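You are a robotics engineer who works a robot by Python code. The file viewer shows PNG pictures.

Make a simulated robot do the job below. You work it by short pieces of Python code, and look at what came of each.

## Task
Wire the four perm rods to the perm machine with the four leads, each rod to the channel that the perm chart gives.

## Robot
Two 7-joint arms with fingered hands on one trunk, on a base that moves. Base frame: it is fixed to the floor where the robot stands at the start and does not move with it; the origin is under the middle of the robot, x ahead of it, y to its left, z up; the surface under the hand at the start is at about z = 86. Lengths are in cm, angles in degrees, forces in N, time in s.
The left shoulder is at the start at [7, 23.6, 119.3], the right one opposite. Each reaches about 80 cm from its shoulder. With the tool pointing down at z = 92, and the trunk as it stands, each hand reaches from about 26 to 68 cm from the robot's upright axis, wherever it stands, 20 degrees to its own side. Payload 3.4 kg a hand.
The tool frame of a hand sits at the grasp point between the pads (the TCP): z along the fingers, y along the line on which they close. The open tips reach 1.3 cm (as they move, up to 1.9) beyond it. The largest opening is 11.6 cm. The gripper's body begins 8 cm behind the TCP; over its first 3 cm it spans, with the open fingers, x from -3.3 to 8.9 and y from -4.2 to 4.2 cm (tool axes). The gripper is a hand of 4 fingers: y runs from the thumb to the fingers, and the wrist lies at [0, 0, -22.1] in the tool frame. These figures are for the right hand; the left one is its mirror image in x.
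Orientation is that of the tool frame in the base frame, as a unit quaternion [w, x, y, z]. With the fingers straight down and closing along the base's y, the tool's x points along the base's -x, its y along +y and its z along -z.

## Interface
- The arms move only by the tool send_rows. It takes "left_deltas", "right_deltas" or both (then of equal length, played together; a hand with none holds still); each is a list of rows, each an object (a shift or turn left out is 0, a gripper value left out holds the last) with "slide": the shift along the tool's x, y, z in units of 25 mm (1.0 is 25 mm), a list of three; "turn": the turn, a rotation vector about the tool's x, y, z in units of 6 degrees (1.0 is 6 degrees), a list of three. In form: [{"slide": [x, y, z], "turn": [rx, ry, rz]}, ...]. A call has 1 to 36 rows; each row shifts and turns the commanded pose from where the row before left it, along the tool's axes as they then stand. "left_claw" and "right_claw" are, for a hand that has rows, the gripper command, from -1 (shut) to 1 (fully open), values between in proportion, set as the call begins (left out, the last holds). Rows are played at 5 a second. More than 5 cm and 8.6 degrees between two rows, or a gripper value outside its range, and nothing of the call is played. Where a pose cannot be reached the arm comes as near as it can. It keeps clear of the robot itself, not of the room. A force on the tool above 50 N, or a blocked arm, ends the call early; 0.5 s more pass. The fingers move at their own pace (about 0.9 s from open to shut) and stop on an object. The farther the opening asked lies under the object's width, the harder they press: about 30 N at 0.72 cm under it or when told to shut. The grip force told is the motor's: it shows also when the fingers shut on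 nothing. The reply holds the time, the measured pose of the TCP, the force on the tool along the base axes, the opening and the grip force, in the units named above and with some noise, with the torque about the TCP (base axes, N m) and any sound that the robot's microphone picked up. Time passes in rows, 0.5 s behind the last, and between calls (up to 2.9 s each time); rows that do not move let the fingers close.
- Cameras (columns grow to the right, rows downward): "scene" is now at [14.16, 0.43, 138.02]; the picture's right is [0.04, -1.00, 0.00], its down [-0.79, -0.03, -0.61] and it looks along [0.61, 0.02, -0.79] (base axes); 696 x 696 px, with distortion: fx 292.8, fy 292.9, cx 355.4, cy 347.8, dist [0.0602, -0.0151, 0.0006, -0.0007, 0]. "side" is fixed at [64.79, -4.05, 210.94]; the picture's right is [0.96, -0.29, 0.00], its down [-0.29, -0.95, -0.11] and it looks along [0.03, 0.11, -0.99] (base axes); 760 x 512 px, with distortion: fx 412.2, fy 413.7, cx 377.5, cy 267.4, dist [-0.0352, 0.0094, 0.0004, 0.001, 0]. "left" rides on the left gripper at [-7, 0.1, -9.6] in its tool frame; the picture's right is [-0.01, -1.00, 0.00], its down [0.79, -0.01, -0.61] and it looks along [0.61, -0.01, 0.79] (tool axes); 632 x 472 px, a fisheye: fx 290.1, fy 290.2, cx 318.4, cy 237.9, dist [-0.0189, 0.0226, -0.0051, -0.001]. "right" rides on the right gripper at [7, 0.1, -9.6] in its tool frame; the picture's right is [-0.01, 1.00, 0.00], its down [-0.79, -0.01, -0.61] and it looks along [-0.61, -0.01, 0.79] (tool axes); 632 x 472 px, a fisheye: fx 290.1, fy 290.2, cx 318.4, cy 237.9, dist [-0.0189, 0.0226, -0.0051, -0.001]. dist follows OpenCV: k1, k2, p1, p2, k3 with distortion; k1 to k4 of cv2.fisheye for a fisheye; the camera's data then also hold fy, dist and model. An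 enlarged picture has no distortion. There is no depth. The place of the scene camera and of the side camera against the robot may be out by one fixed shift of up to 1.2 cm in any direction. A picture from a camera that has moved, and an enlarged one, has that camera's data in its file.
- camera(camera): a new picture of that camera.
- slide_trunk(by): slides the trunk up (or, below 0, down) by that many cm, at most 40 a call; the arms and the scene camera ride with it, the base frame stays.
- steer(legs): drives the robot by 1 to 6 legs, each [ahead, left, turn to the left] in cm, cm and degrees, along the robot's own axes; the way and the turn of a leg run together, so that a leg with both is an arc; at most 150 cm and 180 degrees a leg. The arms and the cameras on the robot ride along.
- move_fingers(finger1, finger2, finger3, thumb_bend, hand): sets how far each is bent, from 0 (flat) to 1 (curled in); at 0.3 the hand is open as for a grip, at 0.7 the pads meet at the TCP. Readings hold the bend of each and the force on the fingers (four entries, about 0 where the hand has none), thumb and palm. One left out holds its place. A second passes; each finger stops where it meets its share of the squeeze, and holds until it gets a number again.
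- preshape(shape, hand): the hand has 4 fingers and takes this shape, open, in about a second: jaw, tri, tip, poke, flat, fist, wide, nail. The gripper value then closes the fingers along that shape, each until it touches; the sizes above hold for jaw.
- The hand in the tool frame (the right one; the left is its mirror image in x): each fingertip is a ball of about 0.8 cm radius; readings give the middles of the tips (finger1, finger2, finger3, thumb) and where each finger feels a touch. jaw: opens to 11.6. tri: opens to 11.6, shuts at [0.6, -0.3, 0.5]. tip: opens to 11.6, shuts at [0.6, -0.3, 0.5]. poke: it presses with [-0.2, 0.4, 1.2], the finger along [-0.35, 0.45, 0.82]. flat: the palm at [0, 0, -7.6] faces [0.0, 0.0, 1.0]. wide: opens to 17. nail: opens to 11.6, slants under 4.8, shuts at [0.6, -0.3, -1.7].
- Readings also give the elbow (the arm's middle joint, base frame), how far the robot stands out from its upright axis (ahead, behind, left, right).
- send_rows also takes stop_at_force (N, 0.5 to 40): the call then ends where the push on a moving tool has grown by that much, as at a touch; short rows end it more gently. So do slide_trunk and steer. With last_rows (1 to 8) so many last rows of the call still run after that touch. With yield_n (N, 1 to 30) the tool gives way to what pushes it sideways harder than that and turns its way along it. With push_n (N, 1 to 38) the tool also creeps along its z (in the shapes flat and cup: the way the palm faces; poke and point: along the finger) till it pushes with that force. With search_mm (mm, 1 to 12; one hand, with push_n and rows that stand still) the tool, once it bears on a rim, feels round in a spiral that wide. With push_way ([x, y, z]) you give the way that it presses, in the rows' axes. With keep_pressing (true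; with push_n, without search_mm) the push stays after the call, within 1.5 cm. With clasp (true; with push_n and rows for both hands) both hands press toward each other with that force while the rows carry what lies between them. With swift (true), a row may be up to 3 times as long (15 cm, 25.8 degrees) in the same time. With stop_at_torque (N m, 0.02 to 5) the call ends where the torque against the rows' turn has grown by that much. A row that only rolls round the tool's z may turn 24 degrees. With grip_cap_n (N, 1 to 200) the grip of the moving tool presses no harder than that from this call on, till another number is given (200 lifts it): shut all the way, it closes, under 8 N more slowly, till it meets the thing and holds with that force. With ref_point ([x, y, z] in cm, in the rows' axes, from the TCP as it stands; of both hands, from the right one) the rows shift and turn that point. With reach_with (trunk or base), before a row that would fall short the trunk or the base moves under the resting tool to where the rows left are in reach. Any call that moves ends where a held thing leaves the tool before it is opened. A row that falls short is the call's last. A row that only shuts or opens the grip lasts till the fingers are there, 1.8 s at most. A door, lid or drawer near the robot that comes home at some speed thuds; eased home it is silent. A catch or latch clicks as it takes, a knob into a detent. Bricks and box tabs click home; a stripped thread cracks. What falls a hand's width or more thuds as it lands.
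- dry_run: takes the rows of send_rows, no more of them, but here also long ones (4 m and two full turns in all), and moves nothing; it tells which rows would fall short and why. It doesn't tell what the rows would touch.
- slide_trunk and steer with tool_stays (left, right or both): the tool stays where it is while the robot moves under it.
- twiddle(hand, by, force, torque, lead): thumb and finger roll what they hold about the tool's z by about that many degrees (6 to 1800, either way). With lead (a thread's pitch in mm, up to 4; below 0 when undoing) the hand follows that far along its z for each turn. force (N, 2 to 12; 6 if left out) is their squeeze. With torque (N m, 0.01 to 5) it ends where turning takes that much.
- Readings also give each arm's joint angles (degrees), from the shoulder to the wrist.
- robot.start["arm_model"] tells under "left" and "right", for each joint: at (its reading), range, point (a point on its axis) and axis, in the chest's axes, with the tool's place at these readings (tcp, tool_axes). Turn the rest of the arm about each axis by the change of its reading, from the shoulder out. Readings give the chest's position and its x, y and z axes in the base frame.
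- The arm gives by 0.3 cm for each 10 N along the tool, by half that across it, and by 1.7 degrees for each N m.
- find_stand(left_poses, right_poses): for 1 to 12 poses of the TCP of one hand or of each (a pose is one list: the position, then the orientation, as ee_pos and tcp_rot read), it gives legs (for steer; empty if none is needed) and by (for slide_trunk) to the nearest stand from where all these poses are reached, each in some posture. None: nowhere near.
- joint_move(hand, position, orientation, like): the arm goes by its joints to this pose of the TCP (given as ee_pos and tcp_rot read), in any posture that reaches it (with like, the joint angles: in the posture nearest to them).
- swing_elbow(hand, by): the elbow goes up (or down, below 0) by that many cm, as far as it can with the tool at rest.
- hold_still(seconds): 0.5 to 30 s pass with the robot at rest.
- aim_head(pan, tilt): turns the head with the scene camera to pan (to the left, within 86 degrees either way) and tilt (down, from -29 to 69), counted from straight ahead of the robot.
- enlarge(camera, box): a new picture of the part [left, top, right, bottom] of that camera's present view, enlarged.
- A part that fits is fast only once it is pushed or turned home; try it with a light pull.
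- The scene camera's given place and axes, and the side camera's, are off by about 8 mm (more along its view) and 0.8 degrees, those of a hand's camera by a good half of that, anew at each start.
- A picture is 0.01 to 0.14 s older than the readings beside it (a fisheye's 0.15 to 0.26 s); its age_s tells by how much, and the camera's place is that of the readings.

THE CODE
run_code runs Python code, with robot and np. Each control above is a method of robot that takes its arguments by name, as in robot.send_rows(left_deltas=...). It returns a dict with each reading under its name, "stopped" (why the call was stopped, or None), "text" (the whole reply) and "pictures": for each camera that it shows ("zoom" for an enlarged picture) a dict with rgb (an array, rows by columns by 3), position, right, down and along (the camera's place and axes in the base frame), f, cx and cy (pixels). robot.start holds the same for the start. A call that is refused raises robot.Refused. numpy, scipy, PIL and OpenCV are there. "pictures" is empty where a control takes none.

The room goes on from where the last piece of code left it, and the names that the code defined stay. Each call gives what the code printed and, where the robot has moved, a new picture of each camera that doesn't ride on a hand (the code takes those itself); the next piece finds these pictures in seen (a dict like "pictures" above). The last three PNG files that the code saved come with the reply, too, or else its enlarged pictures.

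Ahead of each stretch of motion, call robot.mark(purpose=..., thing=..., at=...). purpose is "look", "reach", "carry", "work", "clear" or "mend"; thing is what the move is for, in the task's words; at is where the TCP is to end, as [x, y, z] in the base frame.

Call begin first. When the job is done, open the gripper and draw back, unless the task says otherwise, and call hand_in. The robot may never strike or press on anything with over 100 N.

Request:
begin()

```text
The code runs in /workdir/runs/start0.
clock: 0.0
left_ee_pos: [36.13, 19.75, 120.74]
left_tcp_rot: [0.001, 0.0, 1.0, -0.001]
left_wrist_force: [-1.3, 0.1, -0.4]
left_wrist_torque: [0.02, -0.02, -0.01]
left_width: 11.59
left_grip_force: 0.1
left_shape: jaw
left_bend: [0.3, 0.3, 0.3, 0.3]
left_finger forces: [0.0, 0.1, 0.0, 0.0, 0.1, 0.0]
left_fingertips: [[-1.91, 6.61, 0.5], [1.92, 6.63, 0.56], [1.88, -6.67, 0.55], [-1.99, -6.59, 0.46]]
left_joint angles: [118.0, 52.4, -76.7, 110.8, -58.9, 115.2, -22.4]
left_elbow: [23.4, 43.53, 128.72]
right_ee_pos: [27.94, -5.87, 127.5]
right_tcp_rot: [-0.001, 0.0, 1.0, 0.0]
right_wrist_force: [0.3, -0.5, 0.1]
right_wrist_torque: [-0.01, -0.01, -0.01]
right_width: 11.57
right_grip_force: 0.2
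right_shape: jaw
right_bend: [0.3, 0.3, 0.3, 0.3]
right_finger forces: [0.0, 0.2, 0.1, 0.1, 0.1, 0.1]
right_fingertips: [[1.95, 6.6, 0.48], [-1.93, 6.61, 0.46], [-1.89, -6.59, 0.49], [1.96, -6.63, 0.52]]
right_joint angles: [147.0, 28.9, -91.4, 102.4, -34.7, 103.0, 169.8]
right_elbow: [20.6, -34.39, 140.55]
trunk travel left (down, up): [-70.0, 24.0]
robot x, y, heading: [0.08, 0.14, 0.1]
stands out: [45.7, 26.3, 50.5, 40.0]
chest position: [0.23, 0.08, 119.34]
chest axes: [[1.0, 0.0, -0.0021], [0.0, 1.0, -0.0005], [0.0021, 0.0005, 1.0]]
head pan, tilt: [2.3, 52.0]
at 0 s; pictures: scene, side
```

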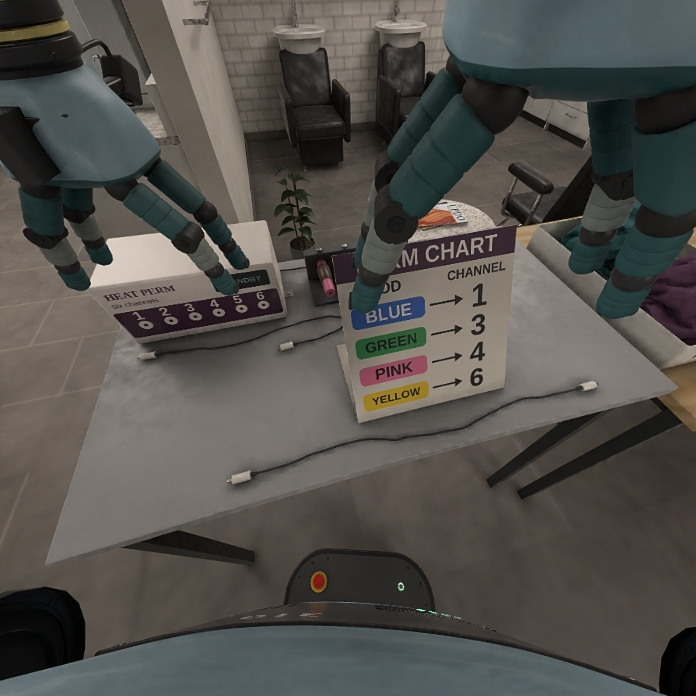

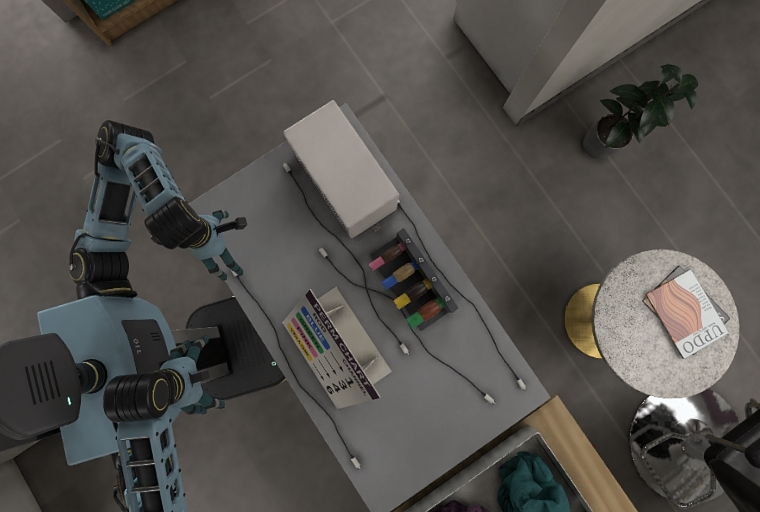

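```python
import numpy as np, cv2
from PIL import Image
print(robot.start.keys())
for k,v in robot.start['pictures'].items(): print(k,{a:b for a,b in v.items() if a!='rgb'})
print(robot.start['arm_model'])
def sv(p,n): Image.fromarray(p['rgb']).save(n)
r=robot.enlarge(camera='side',box=[260,90,560,440]); z1=r['pictures']['zoom']; sv(z1,'a.png'); print({a:b for a,b in z1.items() if a!='rgb'},z1['rgb'].shape)
r=robot.enlarge(camera='side',box=[350,210,480,340]); z2=r['pictures']['zoom']; sv(z2,'b.png')
r=robot.enlarge(camera='scene',box=[80,200,360,400]); z3=r['pictures']['zoom']; sv(z3,'c.png')
```

```text
dict_keys(['stopped', 'text', 'clock', 'left_ee_pos', 'left_tcp_rot', 'left_wrist_force', 'left_wrist_torque', 'left_width', 'left_grip_force', 'left_shape', 'left_bend', 'left_finger forces', 'left_fingertips', 'left_joint angles', 'left_elbow', 'right_ee_pos', 'right_tcp_rot', 'right_wrist_force', 'right_wrist_torque', 'right_width', 'right_grip_force', 'right_shape', 'right_bend', 'right_finger forces', 'right_fingertips', 'right_joint angles', 'right_elbow', 'trunk travel left (down, up)', 'robot x, y, heading', 'stands out', 'chest position', 'chest axes', 'head pan, tilt', 'pictures', 'arm_model'])
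scene {'position': array([ 14.16,   0.43, 138.02]), 'right': array([ 4.030e-02, -9.992e-01,  4.000e-04]), 'down': array([-0.7891, -0.0321, -0.6134]), 'along': array([ 0.6129,  0.0244, -0.7898]), 'f': 292.8, 'cx': 355.4, 'cy': 347.8, 'fy': 292.9, 'dist': array([ 0.0602, -0.0151,  0.0006, -0.0007,  0.    ]), 'model': 'radial', 'age_s': 0.024}
right {'position': array([ 20.92,  -5.99, 136.86]), 'right': array([ 1.e-02,  1.e+00, -1.e-04]), 'down': array([ 0.7955, -0.0078,  0.606 ]), 'along': array([ 0.6059, -0.0061, -0.7955]), 'f': 290.1, 'cx': 318.4, 'cy': 237.9, 'fy': 290.2, 'dist': array([-0.0189,  0.0226, -0.0051, -0.001 ]), 'model': 'fisheye', 'age_s': 0.234}
left {'position': array([ 43.03,  19.93, 130.4 ]), 'right': array([ 1.210e-02, -9.999e-01, -5.000e-04]), 'down': array([-0.7947, -0.0099,  0.607 ]), 'along': array([-0.607 , -0.007 , -0.7947]), 'f': 290.1, 'cx': 318.4, 'cy': 237.9, 'fy': 290.2, 'dist': array([-0.0189,  0.0226, -0.0051, -0.001 ]), 'model': 'fisheye', 'age_s': 0.23}
side {'position': array([ 64.79,  -4.05, 210.94]), 'right': array([ 0.9579, -0.287 ,  0.    ]), 'down': array([-0.2852, -0.9519, -0.1119]), 'along': array([ 0.0321,  0.1071, -0.9937]), 'f': 412.2, 'cx': 377.5, 'cy': 267.4, 'fy': 413.7, 'dist': array([-0.0352,  0.0094,  0.0004,  0.001 ,  0.    ]), 'model': 'radial', 'age_s': 0.094}
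{'left': {'at': [118.03, 52.44, -76.72, 110.8, -58.9, 115.17, -22.36], 'range': [[-66.0, 170.0], [-23.0, 147.0], [-147.0, 147.0], [2.0, 144.0], [-164.0, 164.0], [-115.0, 115.0], [-172.0, 172.0]], 'point': [[6.75, 16.86, 0.03], [6.75, 23.55, 0.04], [11.16, 30.05, 2.4], [23.09, 43.52, 9.54], [28.45, 36.92, 15.03], [35.55, 19.66, 23.85], [35.57, 19.66, 18.35]], 'axis': [[0.0, -1.0, -0.0005], [-0.4718, -0.0005, 0.8817], [-0.5375, -0.7926, -0.288], [0.6198, -0.1397, -0.7723], [-0.3437, 0.8364, -0.4271], [0.9243, 0.3817, 0.0038], [-0.0042, 0.0003, 1.0]], 'slides': [False, False, False, False, False, False, False], 'tcp': [35.64, 19.65, 1.7], 'tool_axes': [[-1.0, -0.0015, -0.0042], [-0.0015, 1.0, -0.0003], [0.0042, -0.0003, -1.0]]}, 'right': {'at': [147.03, 28.88, -91.36, 102.42, -34.69, 102.96, 169.77], 'range': [[-66.0, 170.0], [-23.0, 147.0], [-147.0, 147.0], [2.0, 144.0], [-164.0, 164.0], [-115.0, 115.0], [-172.0, 172.0]], 'point': [[6.75, -16.98, 0.01], [6.75, -23.67, 0.01], [10.65, -27.64, 6.04], [20.55, -34.38, 21.25], [23.74, -25.89, 25.74], [27.31, -6.1, 30.4], [27.33, -6.1, 24.9]], 'axis': [[0.0, -1.0, -0.0005], [0.84, 0.0003, -0.5425], [0.475, -0.4834, 0.7353], [-0.8336, 0.0205, 0.552], [0.1731, 0.9587, 0.2258], [-0.984, 0.1783, -0.0029], [0.0031, 0.001, -1.0]], 'slides': [False, False, False, False, False, False, False], 'tcp': [27.38, -6.08, 8.26], 'tool_axes': [[-1.0, 0.0008, -0.0031], [0.0007, 1.0, 0.001], [0.0031, 0.001, -1.0]]}}
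{'position': array([ 64.79,  -4.05, 210.94]), 'right': array([ 0.9579, -0.287 ,  0.    ]), 'down': array([-0.2852, -0.9519, -0.1119]), 'along': array([ 0.0321,  0.1071, -0.9937]), 'f': 597.1, 'cx': 332.3, 'cy': 259.1, 'age_s': 0.094} (511, 760, 3)
at 0 s; pictures: a.png, b.png, c.png
```

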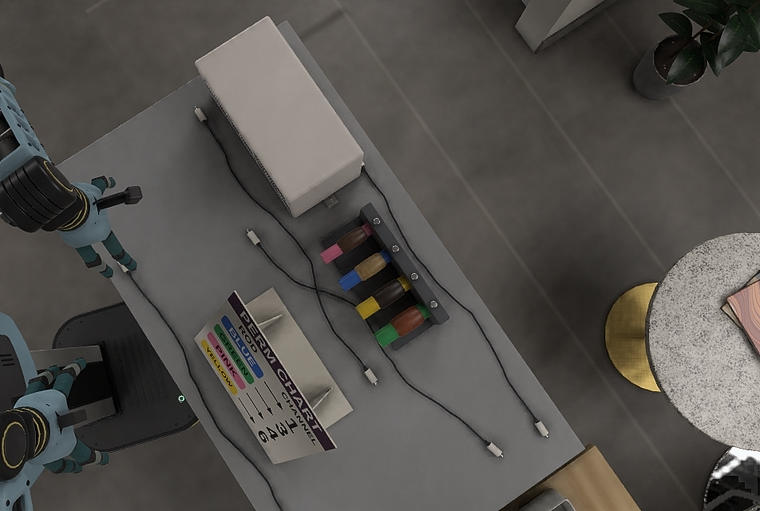

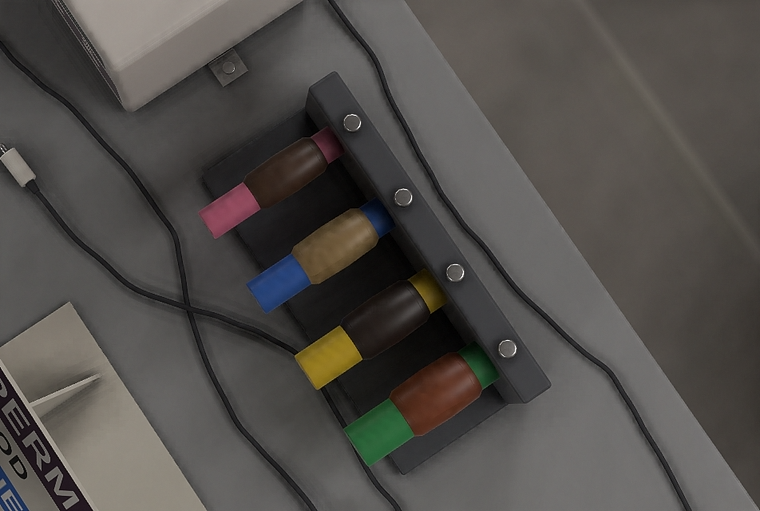

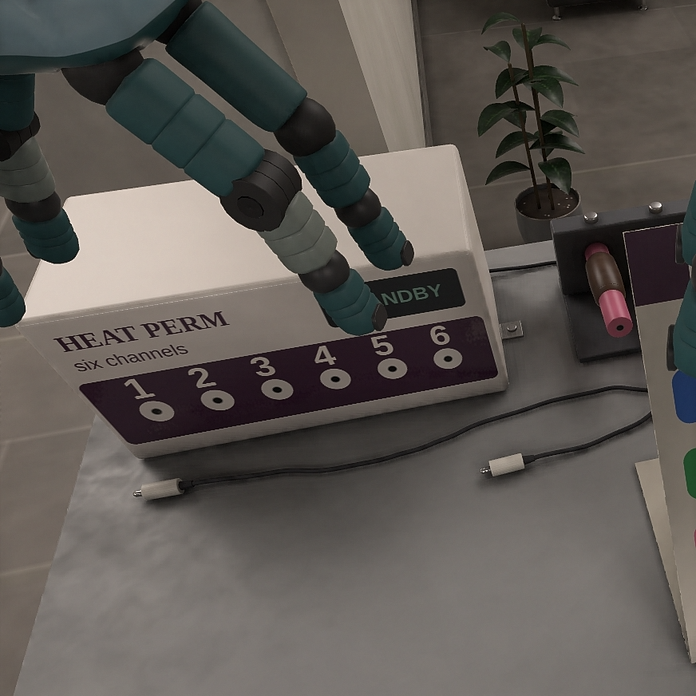

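```python
Z={}
def zoom(cam,box,n):
    r=robot.enlarge(camera=cam,box=box); z=r['pictures']['zoom']; sv(z,n+'.png'); Z[n]=z; return z
zoom('side',[320,140,450,240],'a')
zoom('side',[380,310,560,430],'b')
zoom('scene',[200,440,290,510],'c')
```

```text
at 0 s; pictures: a.png, b.png, c.png
```

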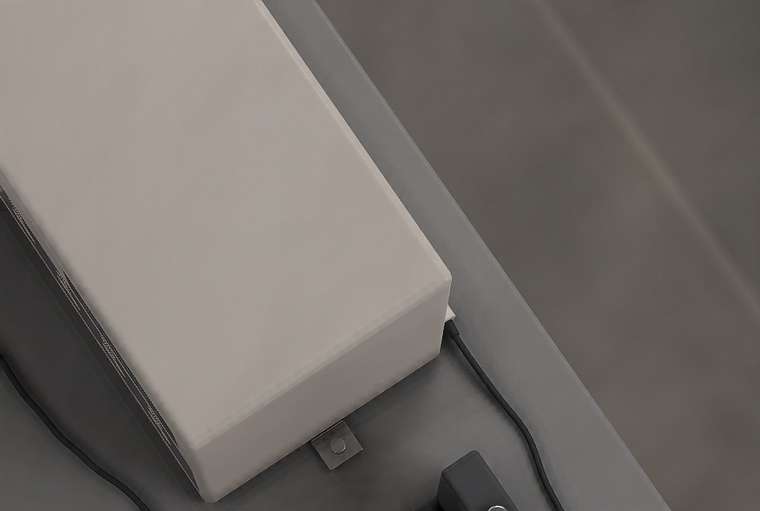

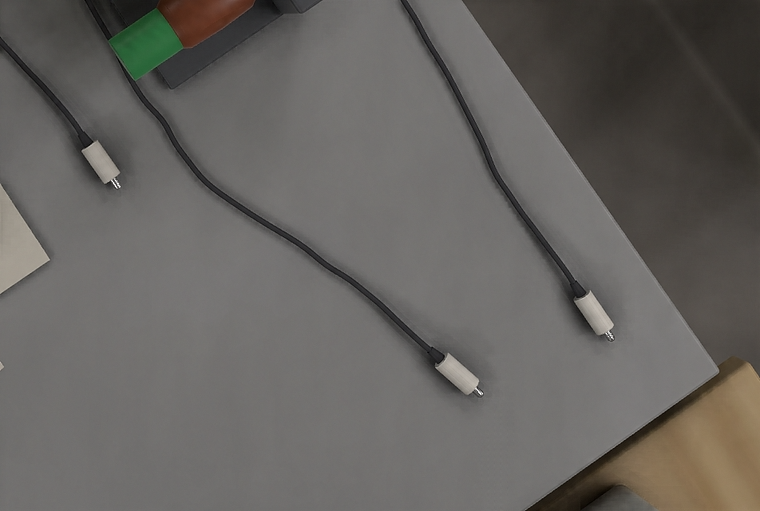

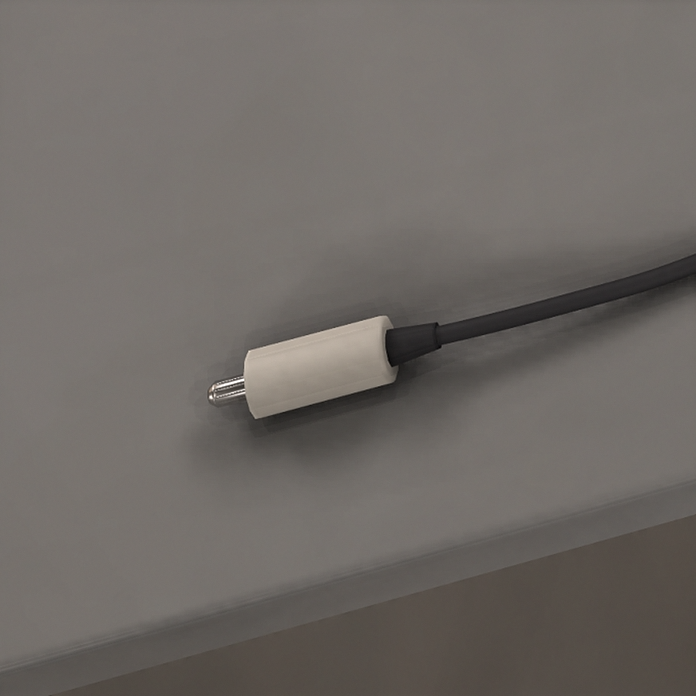

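```python
zoom('scene',[300,200,540,440],'d')
zoom('side',[200,140,380,290],'e')
zoom('side',[200,260,420,490],'f')
```

```text
at 0 s; pictures: d.png, e.png, f.png
```

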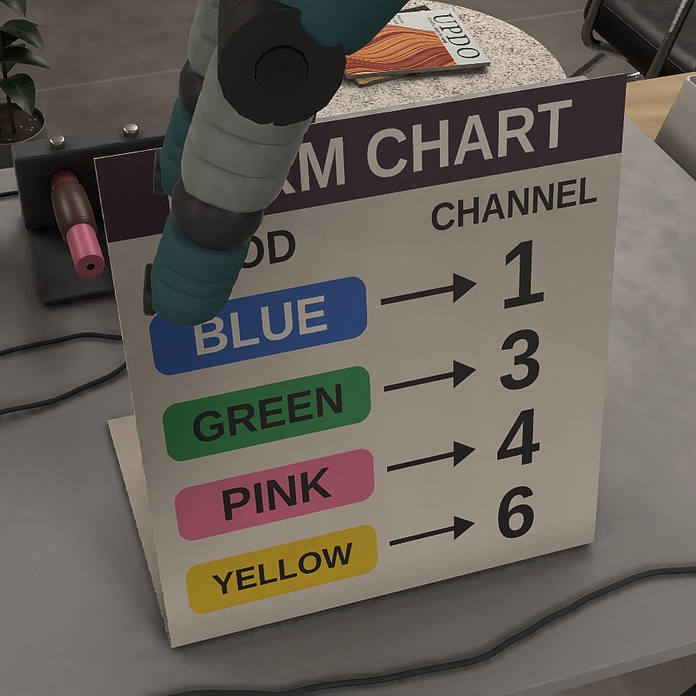

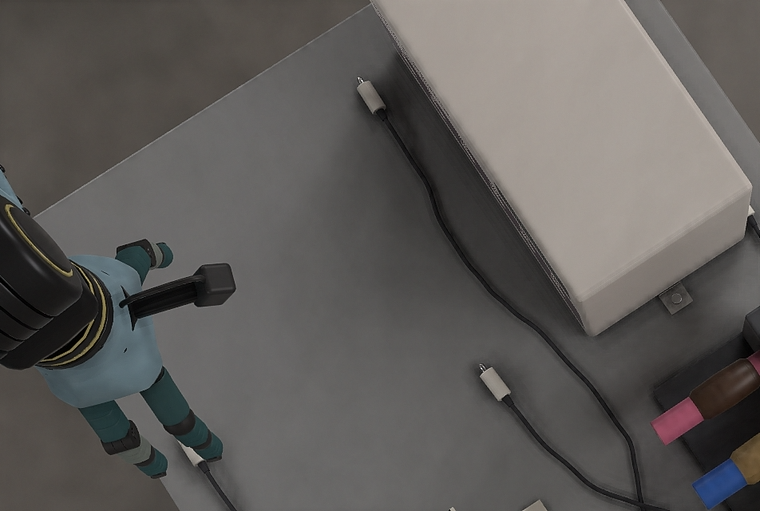

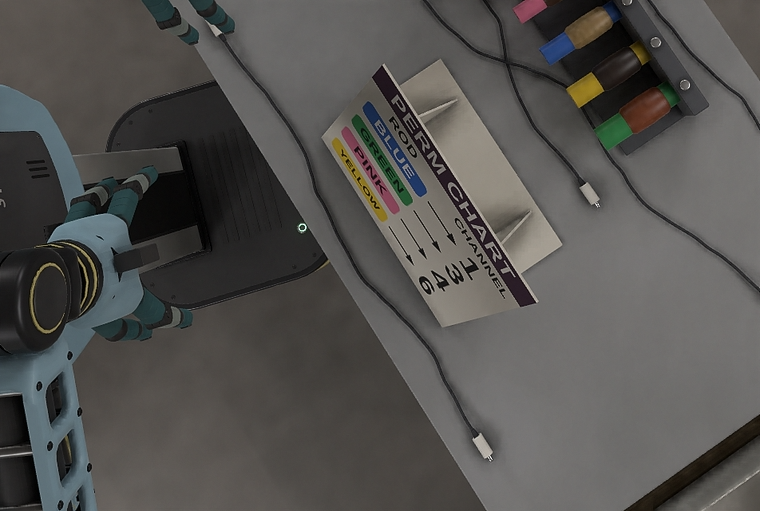

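```python
def ray(p,u,v):
    if 'dist' in p and p.get('model') is not None:
        K=np.array([[p['f'],0,p['cx']],[0,p.get('fy',p['f']),p['cy']],[0,0,1.]])
        pt=np.array([[[u,v]]],float)
        if p['model']=='fisheye': x,y=cv2.fisheye.undistortPoints(pt,K,np.array(p['dist'],float))[0,0]
        else: x,y=cv2.undistortPoints(pt,K,np.array(p['dist'],float))[0,0]
    else:
        x=(u-p['cx'])/p['f']; y=(v-p['cy'])/p.get('fy',p['f'])
    d=x*np.array(p['right'])+y*np.array(p['down'])+np.array(p['along'])
    return np.array(p['position'],float), d/np.linalg.norm(d)
def onz(p,u,v,z):
    o,d=ray(p,u,v); return o+d*(z-o[2])/d[2]
def tri(*obs):
    A=np.zeros((3,3));b=np.zeros(3);R=[]
    for p,u,v in obs:
        o,d=ray(p,u,v);M=np.eye(3)-np.outer(d,d);A+=M;b+=M@o;R.append((M,o))
    X=np.linalg.solve(A,b)
    return X,[round(float(np.linalg.norm(M@(X-o))),2) for M,o in R]
def proj(p,X):
    X=np.array(X,float)-p['position']; c=np.array([X@p['right'],X@p['down'],X@p['along']])
    if p.get('model') is not None:
        K=np.array([[p['f'],0,p['cx']],[0,p.get('fy',p['f']),p['cy']],[0,0,1.]])
        if p['model']=='fisheye': return cv2.fisheye.projectPoints(c.reshape(1,1,3),np.zeros(3),np.zeros(3),K,np.array(p['dist'],float))[0][0,0]
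        return cv2.projectPoints(c.reshape(1,1,3),np.zeros(3),np.zeros(3),K,np.array(p['dist'],float))[0][0,0]
    return np.array([p['cx']+p['f']*c[0]/c[2],p['cy']+p['f']*c[1]/c[2]])
np.set_printoptions(precision=2,suppress=True)
S0=robot.start['pictures']['scene']; D0=robot.start['pictures']['side']
print('plugA1',tri((z3,163,488),(Z['e'],371,95)))
print('plugB1',tri((z3,506,464),(Z['e'],495,384)))
print('plugC2',tri((S0,588,386),(Z['f'],483,446)))
print('bolt',tri((z3,512,328),(z2,229,67)))
print('mach bottom right',tri((z3,508,391),(z2,131,110)))
print('mach top right front',tri((z3,485,251),(Z['a'],193,450)))
print('mach top right back',tri((z3,456,146),(Z['a'],450,277)))
print('rack bolt1',tri((z3,590,216),(z2,352,123)))
print('rack bolt2',tri((z3,656,207),(z2,403,197)))
print('pink end',tri((z3,620,327),(z2,208,224)))
print('chart TL',tri((Z['d'],94,157),(Z['f'],385,65)))
print('chart TR',tri((Z['d'],626,74),(Z['f'],537,303)))
print('chart BL',tri((Z['d'],172,647),(Z['f'],322,137)))
print('chart BR',tri((Z['d'],593,542),(Z['f'],443,326)))
print('table far right corner',tri((S0,678,391),(D0,555,395)))
```

```text
plugA1 (array([50.82, 47.43, 85.64]), [0.66, 0.66])
plugB1 (array([54.27, 18.04, 86.25]), [0.49, 0.49])
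plugC2 (array([ 46.31, -43.36,  87.01]), [0.35, 0.35])
bolt (array([72.29, 20.94, 85.74]), [0.57, 0.57])
mach bottom right (array([63.97, 19.94, 85.2 ]), [0.59, 0.59])
mach top right front (array([ 64.  ,  19.26, 101.26]), [1.01, 1.01])
mach top right back (array([ 79.79,  24.8 , 101.11]), [0.62, 0.62])
rack bolt1 (array([79.1 , 12.74, 94.48]), [0.44, 0.44])
rack bolt2 (array([81.02,  6.43, 94.41]), [0.51, 0.51])
pink end (array([67.01,  8.97, 90.99]), [0.52, 0.52])
chart TL (array([ 51.2 ,   5.72, 112.27]), [0.32, 0.32])
chart TR (array([ 59.71, -23.06, 112.49]), [0.25, 0.25])
chart BL (array([36.68,  1.23, 86.34]), [0.47, 0.47])
chart BR (array([ 45.45, -27.42,  86.58]), [0.44, 0.44])
table far right corner (array([ 72.06, -44.94,  99.21]), [31.42, 31.42])
at 0 s; pictures: none, as the robot has not moved
```

```python
R0=robot.camera(camera='right')['pictures']['right']; L0=robot.camera(camera='left')['pictures']['left']
sv(R0,'a.png'); sv(L0,'b.png')
th=np.radians(17.0); U=np.array([np.cos(th),np.sin(th),0]); V=np.array([-np.sin(th),np.cos(th),0]); W=np.array([0,0,1.])
def uv(X): X=np.array(X,float); return np.array([X@U,X@V,X[2]])
def xy(a): return a[0]*U+a[1]*V+a[2]*W
def L(p,pts,z=86.3):
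    P=np.array([uv(onz(p,u,v,z)) for u,v in pts]); return P,np.linalg.norm(np.diff(P,axis=0),axis=1).sum()
for n,pts in dict(A=[(196,108),(207,124),(225,158),(235,180),(260,208),(285,230),(312,265),(318,295),(335,330),(365,368),(376,384)],
  B=[(248,229),(258,244),(285,272),(318,291),(353,303),(382,348),(405,380),(450,412),(489,444),(502,457)],
  D=[(358,160),(364,170),(385,200),(410,252),(440,287),(472,313),(492,350),(505,382),(537,421),(546,437)]).items():
    P,l=L(z1,pts); print(n,l); print(P[:,:2].T)
P,l=L(Z['f'],[(210,22),(222,38),(260,85),(300,140),(320,200),(360,275),(420,340),(445,385),(477,432),(491,461)]);print('C',l);print(P[:,:2].T)
print('table corners',[uv(onz(D0,u,v,86)) for u,v in [(345,102),(555,395),(193,203),(370,510),(400,510)]])
print('table corners scene',[uv(onz(S0,u,v,86)) for u,v in [(47,564),(678,391)]])
print('chart base',[uv(onz(Z['f'],u,v,86.3)) for u,v in [(441,59),(562,244),(322,137),(443,326)]])
zc=Z['c']
for u,v in [(208,395),(247,385),(393,349),(440,334),(318,333),(327,401)]: print(uv(onz(zc,u,v,86.8)))
```

```text
A 71.16796739475728
[[ 62.26  62.33  61.51  60.7   61.84  63.67  64.32  61.89  60.82  61.65
   61.71]
 [ 32.56  28.22  19.73  14.48   6.43  -0.46  -9.82 -15.76 -23.76 -33.65
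  -37.59]]
B 71.63931739408648
[[ 57.28  57.3   58.8   62.35  67.04  66.85  67.12  71.13  74.08  74.79]
 [  4.05   0.2   -7.91 -15.07 -21.2  -32.22 -40.22 -50.62 -60.21 -63.76]]
D 69.92622822431416
[[ 84.97  84.81  84.87  82.99  84.03  86.47  85.52  83.98  84.86  84.52]
 [  3.57   1.04  -6.84 -18.96 -28.51 -36.64 -45.16 -51.94 -61.92 -65.51]]
C 70.55775751773477
[[ 31.1   31.32  32.28  32.88  30.86  30.05  32.17  31.79  32.05  31.58]
 [ 12.86  10.04   1.61  -7.79 -16.12 -27.48 -39.04 -45.72 -53.05 -57.12]]
table corners [array([89.43, 39.06, 86.  ]), array([ 91.36, -71.97,  86.  ]), array([31.68, 37.78, 86.  ]), array([ 27.75, -68.39,  86.  ]), array([ 34.97, -73.19,  86.  ])]
table corners scene [array([27.05, 36.66, 86.  ]), array([ 26.69, -71.84,  86.  ])]
chart base [array([54.92, -9.18, 86.3 ]), array([ 54.88, -39.14,  86.3 ]), array([35.59, -9.11, 86.3 ]), array([ 35.7 , -39.22,  86.3 ])]
[31.08 13.08 86.8 ]
[31.07 12.29 86.8 ]
[31.03  9.31 86.8 ]
[31.09  8.34 86.8 ]
[31.76 10.83 86.8 ]
[30.33 10.69 86.8 ]
at 0 s; pictures: a.png, b.png
```

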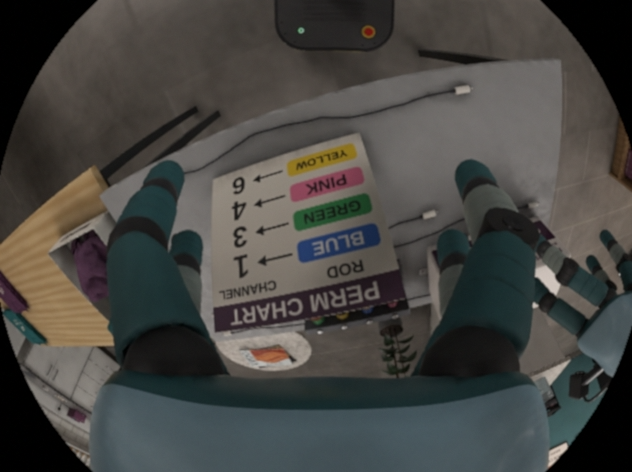

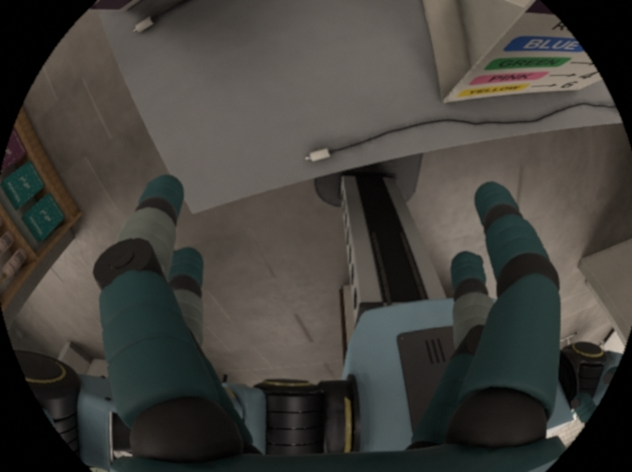

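```python
zoom('scene',[125,285,285,345],'g')
zoom('side',[345,265,405,315],'h')
zoom('side',[0,180,320,480],'i')
```

```text
at 0 s; pictures: g.png, h.png, i.png
```

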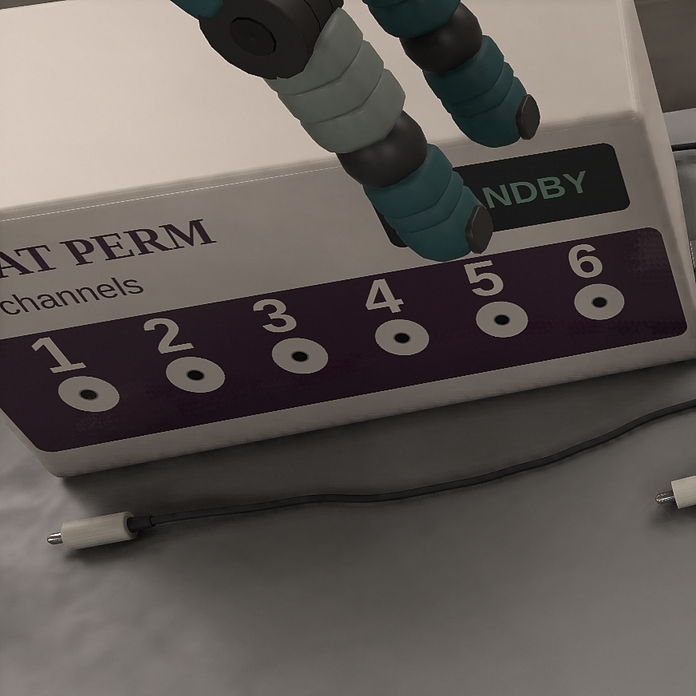

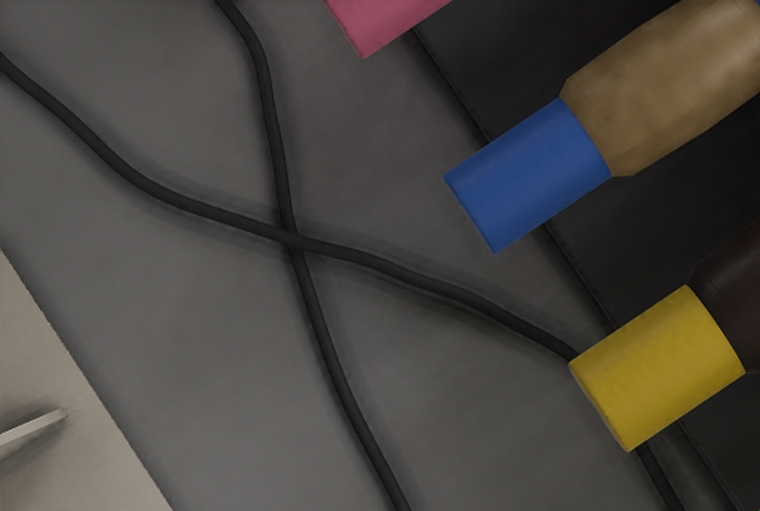

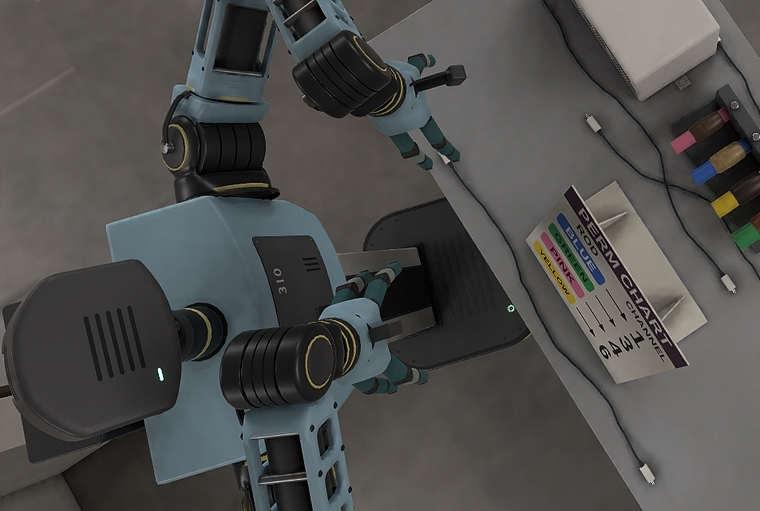

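```python
zoom('scene',[295,240,355,310],'j')
zoom('scene',[225,280,285,330],'k')
zoom('left',[270,120,370,190],'l')
```

```text
at 0 s; pictures: j.png, k.png, l.png
```

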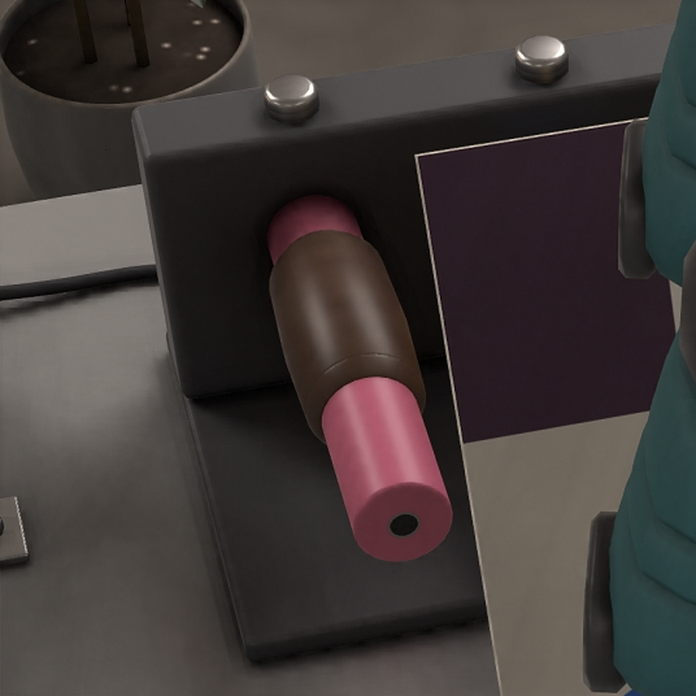

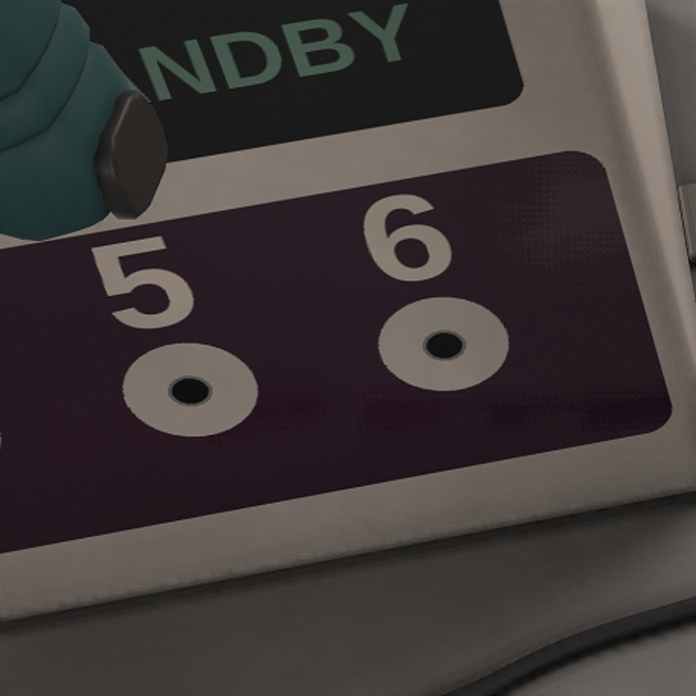

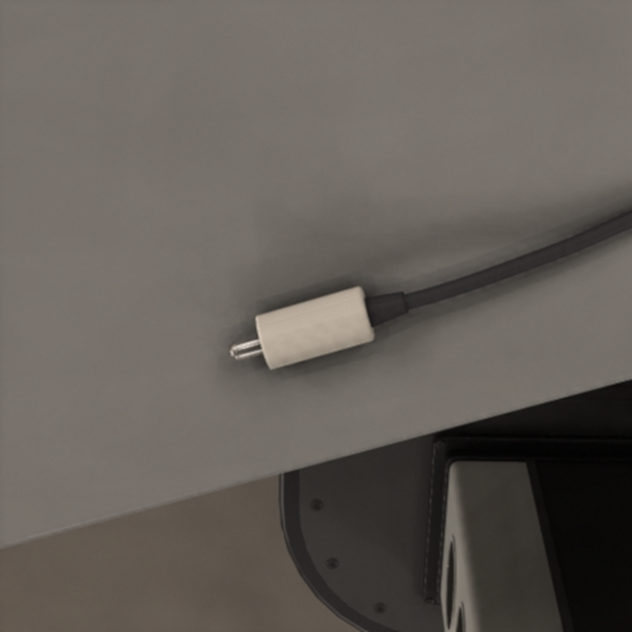

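```python
from scipy.spatial.transform import Rotation as Rot
from scipy.optimize import least_squares
AM=robot.start['arm_model']
def fk(h,q):
    m=AM[h]; R=np.eye(3); t=np.zeros(3); pts=[]
    for i in range(7):
        p=np.array(m['point'][i]); a=np.array(m['axis'][i]); a=a/np.linalg.norm(a)
        pts.append(R@p+t)
        Ri=Rot.from_rotvec(a*np.radians(q[i]-m['at'][i])).as_matrix()
        t=R@(p-Ri@p)+t; R=R@Ri
    return R@np.array(m['tcp'])+t, R@np.array(m['tool_axes']).T, np.array(pts)
def q2R(q): return Rot.from_quat([q[1],q[2],q[3],q[0]]).as_matrix()
def R2q(R): x,y,z,w=Rot.from_matrix(R).as_quat(); return [float(w),float(x),float(y),float(z)]
def Rz(a): return Rot.from_euler('z',a,degrees=True).as_matrix()
# tool orientation (table frame) for plug heading hd (deg from +u), camera on cord side
def toolR(h,hd,pitch=0,roll=0):
    f=np.array([np.cos(np.radians(hd)),np.sin(np.radians(hd)),0]); z=np.array([0,0,-1.])
    x=f if h=='left' else -f
    R=np.c_[x,np.cross(z,x),z]
    l=np.cross([0,0,1.],f)
    return Rot.from_rotvec(f*np.radians(roll)).as_matrix()@Rot.from_rotvec(-l*np.radians(pitch)).as_matrix()@R
def ik(h,P,R,stand,q0,w=0.002,elb=None):
    # stand=(u,v,heading,chest z) table frame
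    C=np.array([stand[0],stand[1],stand[3]]); Rc=Rz(stand[2])
    Pc=Rc.T@(np.array(P)-C); Rt=Rc.T@R
    rg=np.array(AM[h]['range']); q0=np.clip(q0,rg[:,0]+1,rg[:,1]-1)
    def f(q):
        p,r,pts=fk(h,q)
        e=[p-Pc,20*Rot.from_matrix(r@Rt.T).as_rotvec(),w*(q-q0)]
        if elb is not None: e.append([0.1*(pts[3][2]+stand[3]-elb)])
        return np.concatenate(e)
    s=least_squares(f,q0,bounds=(rg[:,0],rg[:,1]))
    p,r,pts=fk(h,s.x)
    return s.x,np.linalg.norm(s.fun[:6]),(pts@Rc.T+C)
for h in ['left','right']:
    p,r,pts=fk(h,AM[h]['at']); print(np.linalg.norm(pts[3]-pts[1]),np.linalg.norm(pts[5]-pts[3]))
def onu(p,u_,v_,uu):
    o,d=ray(p,u_,v_); o=uv(o); d=uv(d); return o+d*(uu-o[0])/d[0]
g=Z['g']
print('face base',uv(onz(g,65,477,86)),uv(onz(g,690,362,86)))
for i,(a,b) in enumerate([(89,395),(195,375),(300,356),(401,338),(502,320),(600,302)]): print(i+1,onu(g,a,b,66.3))
print('A-left',uv(onz(g,98,531,86.7)))
print('rod ends',[uv(onz(z2,a,b,91)) for a,b in [(208,224),(256,299),(306,374),(358,447)]])
print('rack top',[uv(onz(z2,a,b,94)) for a,b in [(335,71),(309,89),(552,386),(526,403)]])
print('mach top',[uv(onz(z1,a,b,101)) for a,b in [(195,62),(268,16),(363,151),(290,203)]])
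print('mach bot',[uv(onz(Z['a'],a,b,86)) for a,b in [(213,502),(440,352)]],'Dleft',uv(onz(Z['a'],450,320,86.7)))
print('column',[uv(onz(Z['i'],a,b,28)) for a,b in [(422,244),(437,327)]])
print('legs',[uv(onz(S0,a,b,0)) for a,b in [(253,558),(489,483),(520,496)]])
print('base front',[onz(S0,a,b,28) for a,b in [(355,549),(290,590),(430,590)]])
```

```text
27.496299751057414 30.484870017764553
27.50057635759658 30.482429365127707
face base [65.95 31.68 86.  ] [65.97  0.52 86.  ]
1 [66.3  28.19 90.75]
2 [66.3  23.38 90.84]
3 [66.3  18.53 90.88]
4 [66.3  13.77 90.91]
5 [66.3   8.9  90.93]
6 [66.3   4.06 90.99]
A-left [61.27 29.11 86.7 ]
rod ends [array([ 66.84, -10.5 ,  91.  ]), array([ 66.7 , -17.13,  91.  ]), array([ 66.69, -23.76,  91.  ]), array([ 66.89, -30.29,  91.  ])]
rack top [array([80.68, -6.57, 94.  ]), array([78.34, -6.62, 94.  ]), array([ 80.75, -34.24,  94.  ]), array([ 78.5, -34.2,  94. ])]
mach top [array([ 66.81,  33.89, 101.  ]), array([ 83.59,  33.93, 101.  ]), array([ 83.88,   1.38, 101.  ]), array([ 66.91,   0.67, 101.  ])]
mach bot [array([67.07,  0.67, 86.  ]), array([83.64,  0.75, 86.  ])] Dleft [85.13  1.92 86.7 ]
column [array([ 0.33, 11.64, 28.  ]), array([-7.56, -8.94, 28.  ])]
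legs [array([30.46, 31.52,  0.  ]), array([ 31.13, -68.15,   0.  ]), array([ 23.62, -77.95,   0.  ])]
base front [array([21.87,  0.79, 28.  ]), array([11.95, 18.82, 28.  ]), array([ 13.55, -20.86,  28.  ])]
at 0 s; pictures: none, as the robot has not moved
```

```python
X,e=tri((Z['i'],511,308),(S0,401,586),(R0,301,30)); print('light',X,e)
print('column',[onz(Z['i'],a,b,X[2]) for a,b in [(422,244),(437,327)]])
print('torso front',[onz(Z['i'],a,b,119) for a,b in [(340,262),(345,300),(310,215)]])
print('col L0',[onz(L0,a,b,X[2]) for a,b in [(342,174),(393,176)]])
def segd(a,b,c,d):
    s=np.linspace(0,1,25)[:,None]; A=a+(b-a)*s; B=c+(d-c)*s
    return np.linalg.norm(A[:,None]-B[None],axis=2).min()
CT=(np.array([50.5,-9.3,112.3]),np.array([50.5,-39.4,112.3]))
def tcp_for(P,hd,z): # P = pinch point uv
    f=np.array([np.cos(np.radians(hd)),np.sin(np.radians(hd))]); p=np.array(P)-1.9*f; return [p[0],p[1],z]
Q0={'left':np.array([70,45,-60,70,100,-80,0.]),'right':np.array([70,45,-60,70,100,-80,0.])}
def rep(name,h,P,hd,z,stand,q0=None,elb=None,**k):
    q,e,pts=ik(h,tcp_for(P,hd,z),toolR(h,hd,**k),stand,Q0[h] if q0 is None else q0,elb=elb)
    print(f'{name:8s}{h:6s} err {e:.1f} q',np.round(q),'elbow',np.round(pts[3]),'chart',round(min(segd(pts[3],pts[5],*CT),segd(pts[1],pts[3],*CT)),1)); return q
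for st in [(12,-8,0,125),(14,-10,0,130),(16,-10,0,132)]:
    print(st)
    rep('A-l','left',(62,29),90,87.3,st); rep('B-l','left',(57.3,1),90,87.3,st); rep('C-l','left',(31,10),90,87.3,st)
    rep('ch1','left',(64.5,28.5),0,91.5,st); rep('ch6','left',(64.5,4),0,91.5,st)
    rep('A-r','right',(61.7,-34.5),-90,87.3,st); rep('B-r','right',(71,-50),-70,87.3,st); rep('C-r','right',(31.6,-54),-90,87.3,st)
    rep('pink','right',(64.5,-10.5),0,91.5,st); rep('green','right',(64.5,-30.3),0,91.5,st)
```

```text
light [ 13.7  -12.36  24.14] [0.73, 0.85, 0.72]
column [array([-4.52, 11.55, 24.14]), array([ -6.08, -10.9 ,  24.14])]
torso front [array([ 19.67,   4.45, 119.  ]), array([ 19.15,  -0.56, 119.  ]), array([ 17.27,  11.66, 119.  ])]
col L0 [array([-5.77,  9.92, 24.14]), array([ -5.81, -11.22,  24.14])]
(12, -8, 0, 125)
A-l     left   err 0.0 q [ 59.  57. -74.  82.  75. -77.  25.] elbow [ 34.  37. 117.] chart 38.3
B-l     left   err 0.0 q [ 60.  26. -81.  91.  64. -86.  63.] elbow [ 41.  25. 113.] chart 11.2
C-l     left   err 1.8 q [ 49.  57. -98. 144.  45. -86.  91.] elbow [ 31.  37. 113.] chart 24.2
ch1     left   err 0.0 q [ 65.  59. -76.  83.  79. -81. -67.] elbow [ 34.  38. 119.] chart 39.7
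ch6     left   err 0.0 q [ 72.  30. -85.  84.  75. -84. -36.] elbow [ 43.  27. 117.] chart 18.0
A-r     right  err 0.0 q [ 60.  47. -76.  88.  70. -81.  40.] elbow [ 37. -50. 115.] chart 1.1
B-r     right  err 0.0 q [ 68.  37. -77.  39.  80. -77. -19.] elbow [ 41. -46. 117.] chart 7.6
C-r     right  err 0.0 q [ 51. 117. -99. 132.  71. -47.  21.] elbow [ 11. -57. 131.] chart 23.0
pink    right  err 0.0 q [ 74.  13. -87.  72.  75. -84. -30.] elbow [ 45. -35. 117.] chart 3.9
green   right  err 0.0 q [ 69.  45. -81.  89.  75. -84. -47.] elbow [ 39. -49. 118.] chart 3.4
(14, -10, 0, 130)
A-l     left   err 0.0 q [ 53.  58. -76.  80.  74. -70.  22.] elbow [ 35.  35. 121.] chart 38.2
B-l     left   err 0.0 q [ 53.  29. -81.  92.  58. -82.  62.] elbow [ 41.  24. 115.] chart 11.2
C-l     left   err 0.0 q [ 23.  65. -86. 144.  27. -80.  83.] elbow [ 26.  37. 117.] chart 26.3
ch1     left   err 0.0 q [ 60.  61. -78.  82.  78. -74. -69.] elbow [ 35.  36. 123.] chart 39.7
ch6     left   err 0.0 q [ 66.  34. -87.  87.  71. -79. -36.] elbow [ 43.  26. 120.] chart 18.0
A-r     right  err 0.0 q [ 54.  44. -78.  87.  65. -76.  43.] elbow [ 39. -51. 118.] chart 1.9
B-r     right  err 0.0 q [ 62.  38. -78.  44.  79. -71. -14.] elbow [ 42. -48. 120.] chart 9.8
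C-r     right  err 0.0 q [  47.  110. -106.  130.   56.  -40.   34.] elbow [ 15. -60. 134.] chart 23.0
pink    right  err 0.0 q [ 69.  10. -91.  70.  72. -79. -28.] elbow [ 46. -35. 120.] chart 5.8
green   right  err 0.0 q [ 65.  43. -85.  90.  71. -78. -42.] elbow [ 41. -50. 121.] chart 5.1
(16, -10, 0, 132)
A-l     left   err 0.0 q [ 50.  60. -76.  82.  73. -67.  24.] elbow [ 36.  36. 122.] chart 38.3
B-l     left   err 0.0 q [ 50.  30. -81.  94.  55. -80.  64.] elbow [ 42.  25. 116.] chart 11.2
C-l     left   err 0.0 q [ 18.  64. -88. 141.  20. -78.  85.] elbow [ 27.  37. 118.] chart 26.3
ch1     left   err 0.0 q [ 57.  64. -79.  85.  77. -70. -67.] elbow [ 35.  37. 124.] chart 39.7
ch6     left   err 0.0 q [ 64.  35. -88.  90.  68. -77. -33.] elbow [ 44.  27. 122.] chart 18.0
A-r     right  err 0.0 q [ 51.  46. -78.  90.  63. -74.  45.] elbow [ 40. -51. 119.] chart 2.5
B-r     right  err 0.0 q [ 59.  42. -78.  51.  78. -69. -11.] elbow [ 42. -50. 121.] chart 10.9
C-r     right  err 0.0 q [  47.  108. -112.  128.   50.  -36.   39.] elbow [ 18. -61. 135.] chart 23.0
pink    right  err 0.0 q [ 67.  11. -92.  74.  70. -78. -25.] elbow [ 48. -36. 121.] chart 6.7
green   right  err 0.0 q [ 62.  45. -86.  93.  69. -76. -40.] elbow [ 42. -51. 122.] chart 5.8
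at 0 s; pictures: none, as the robot has not moved
```

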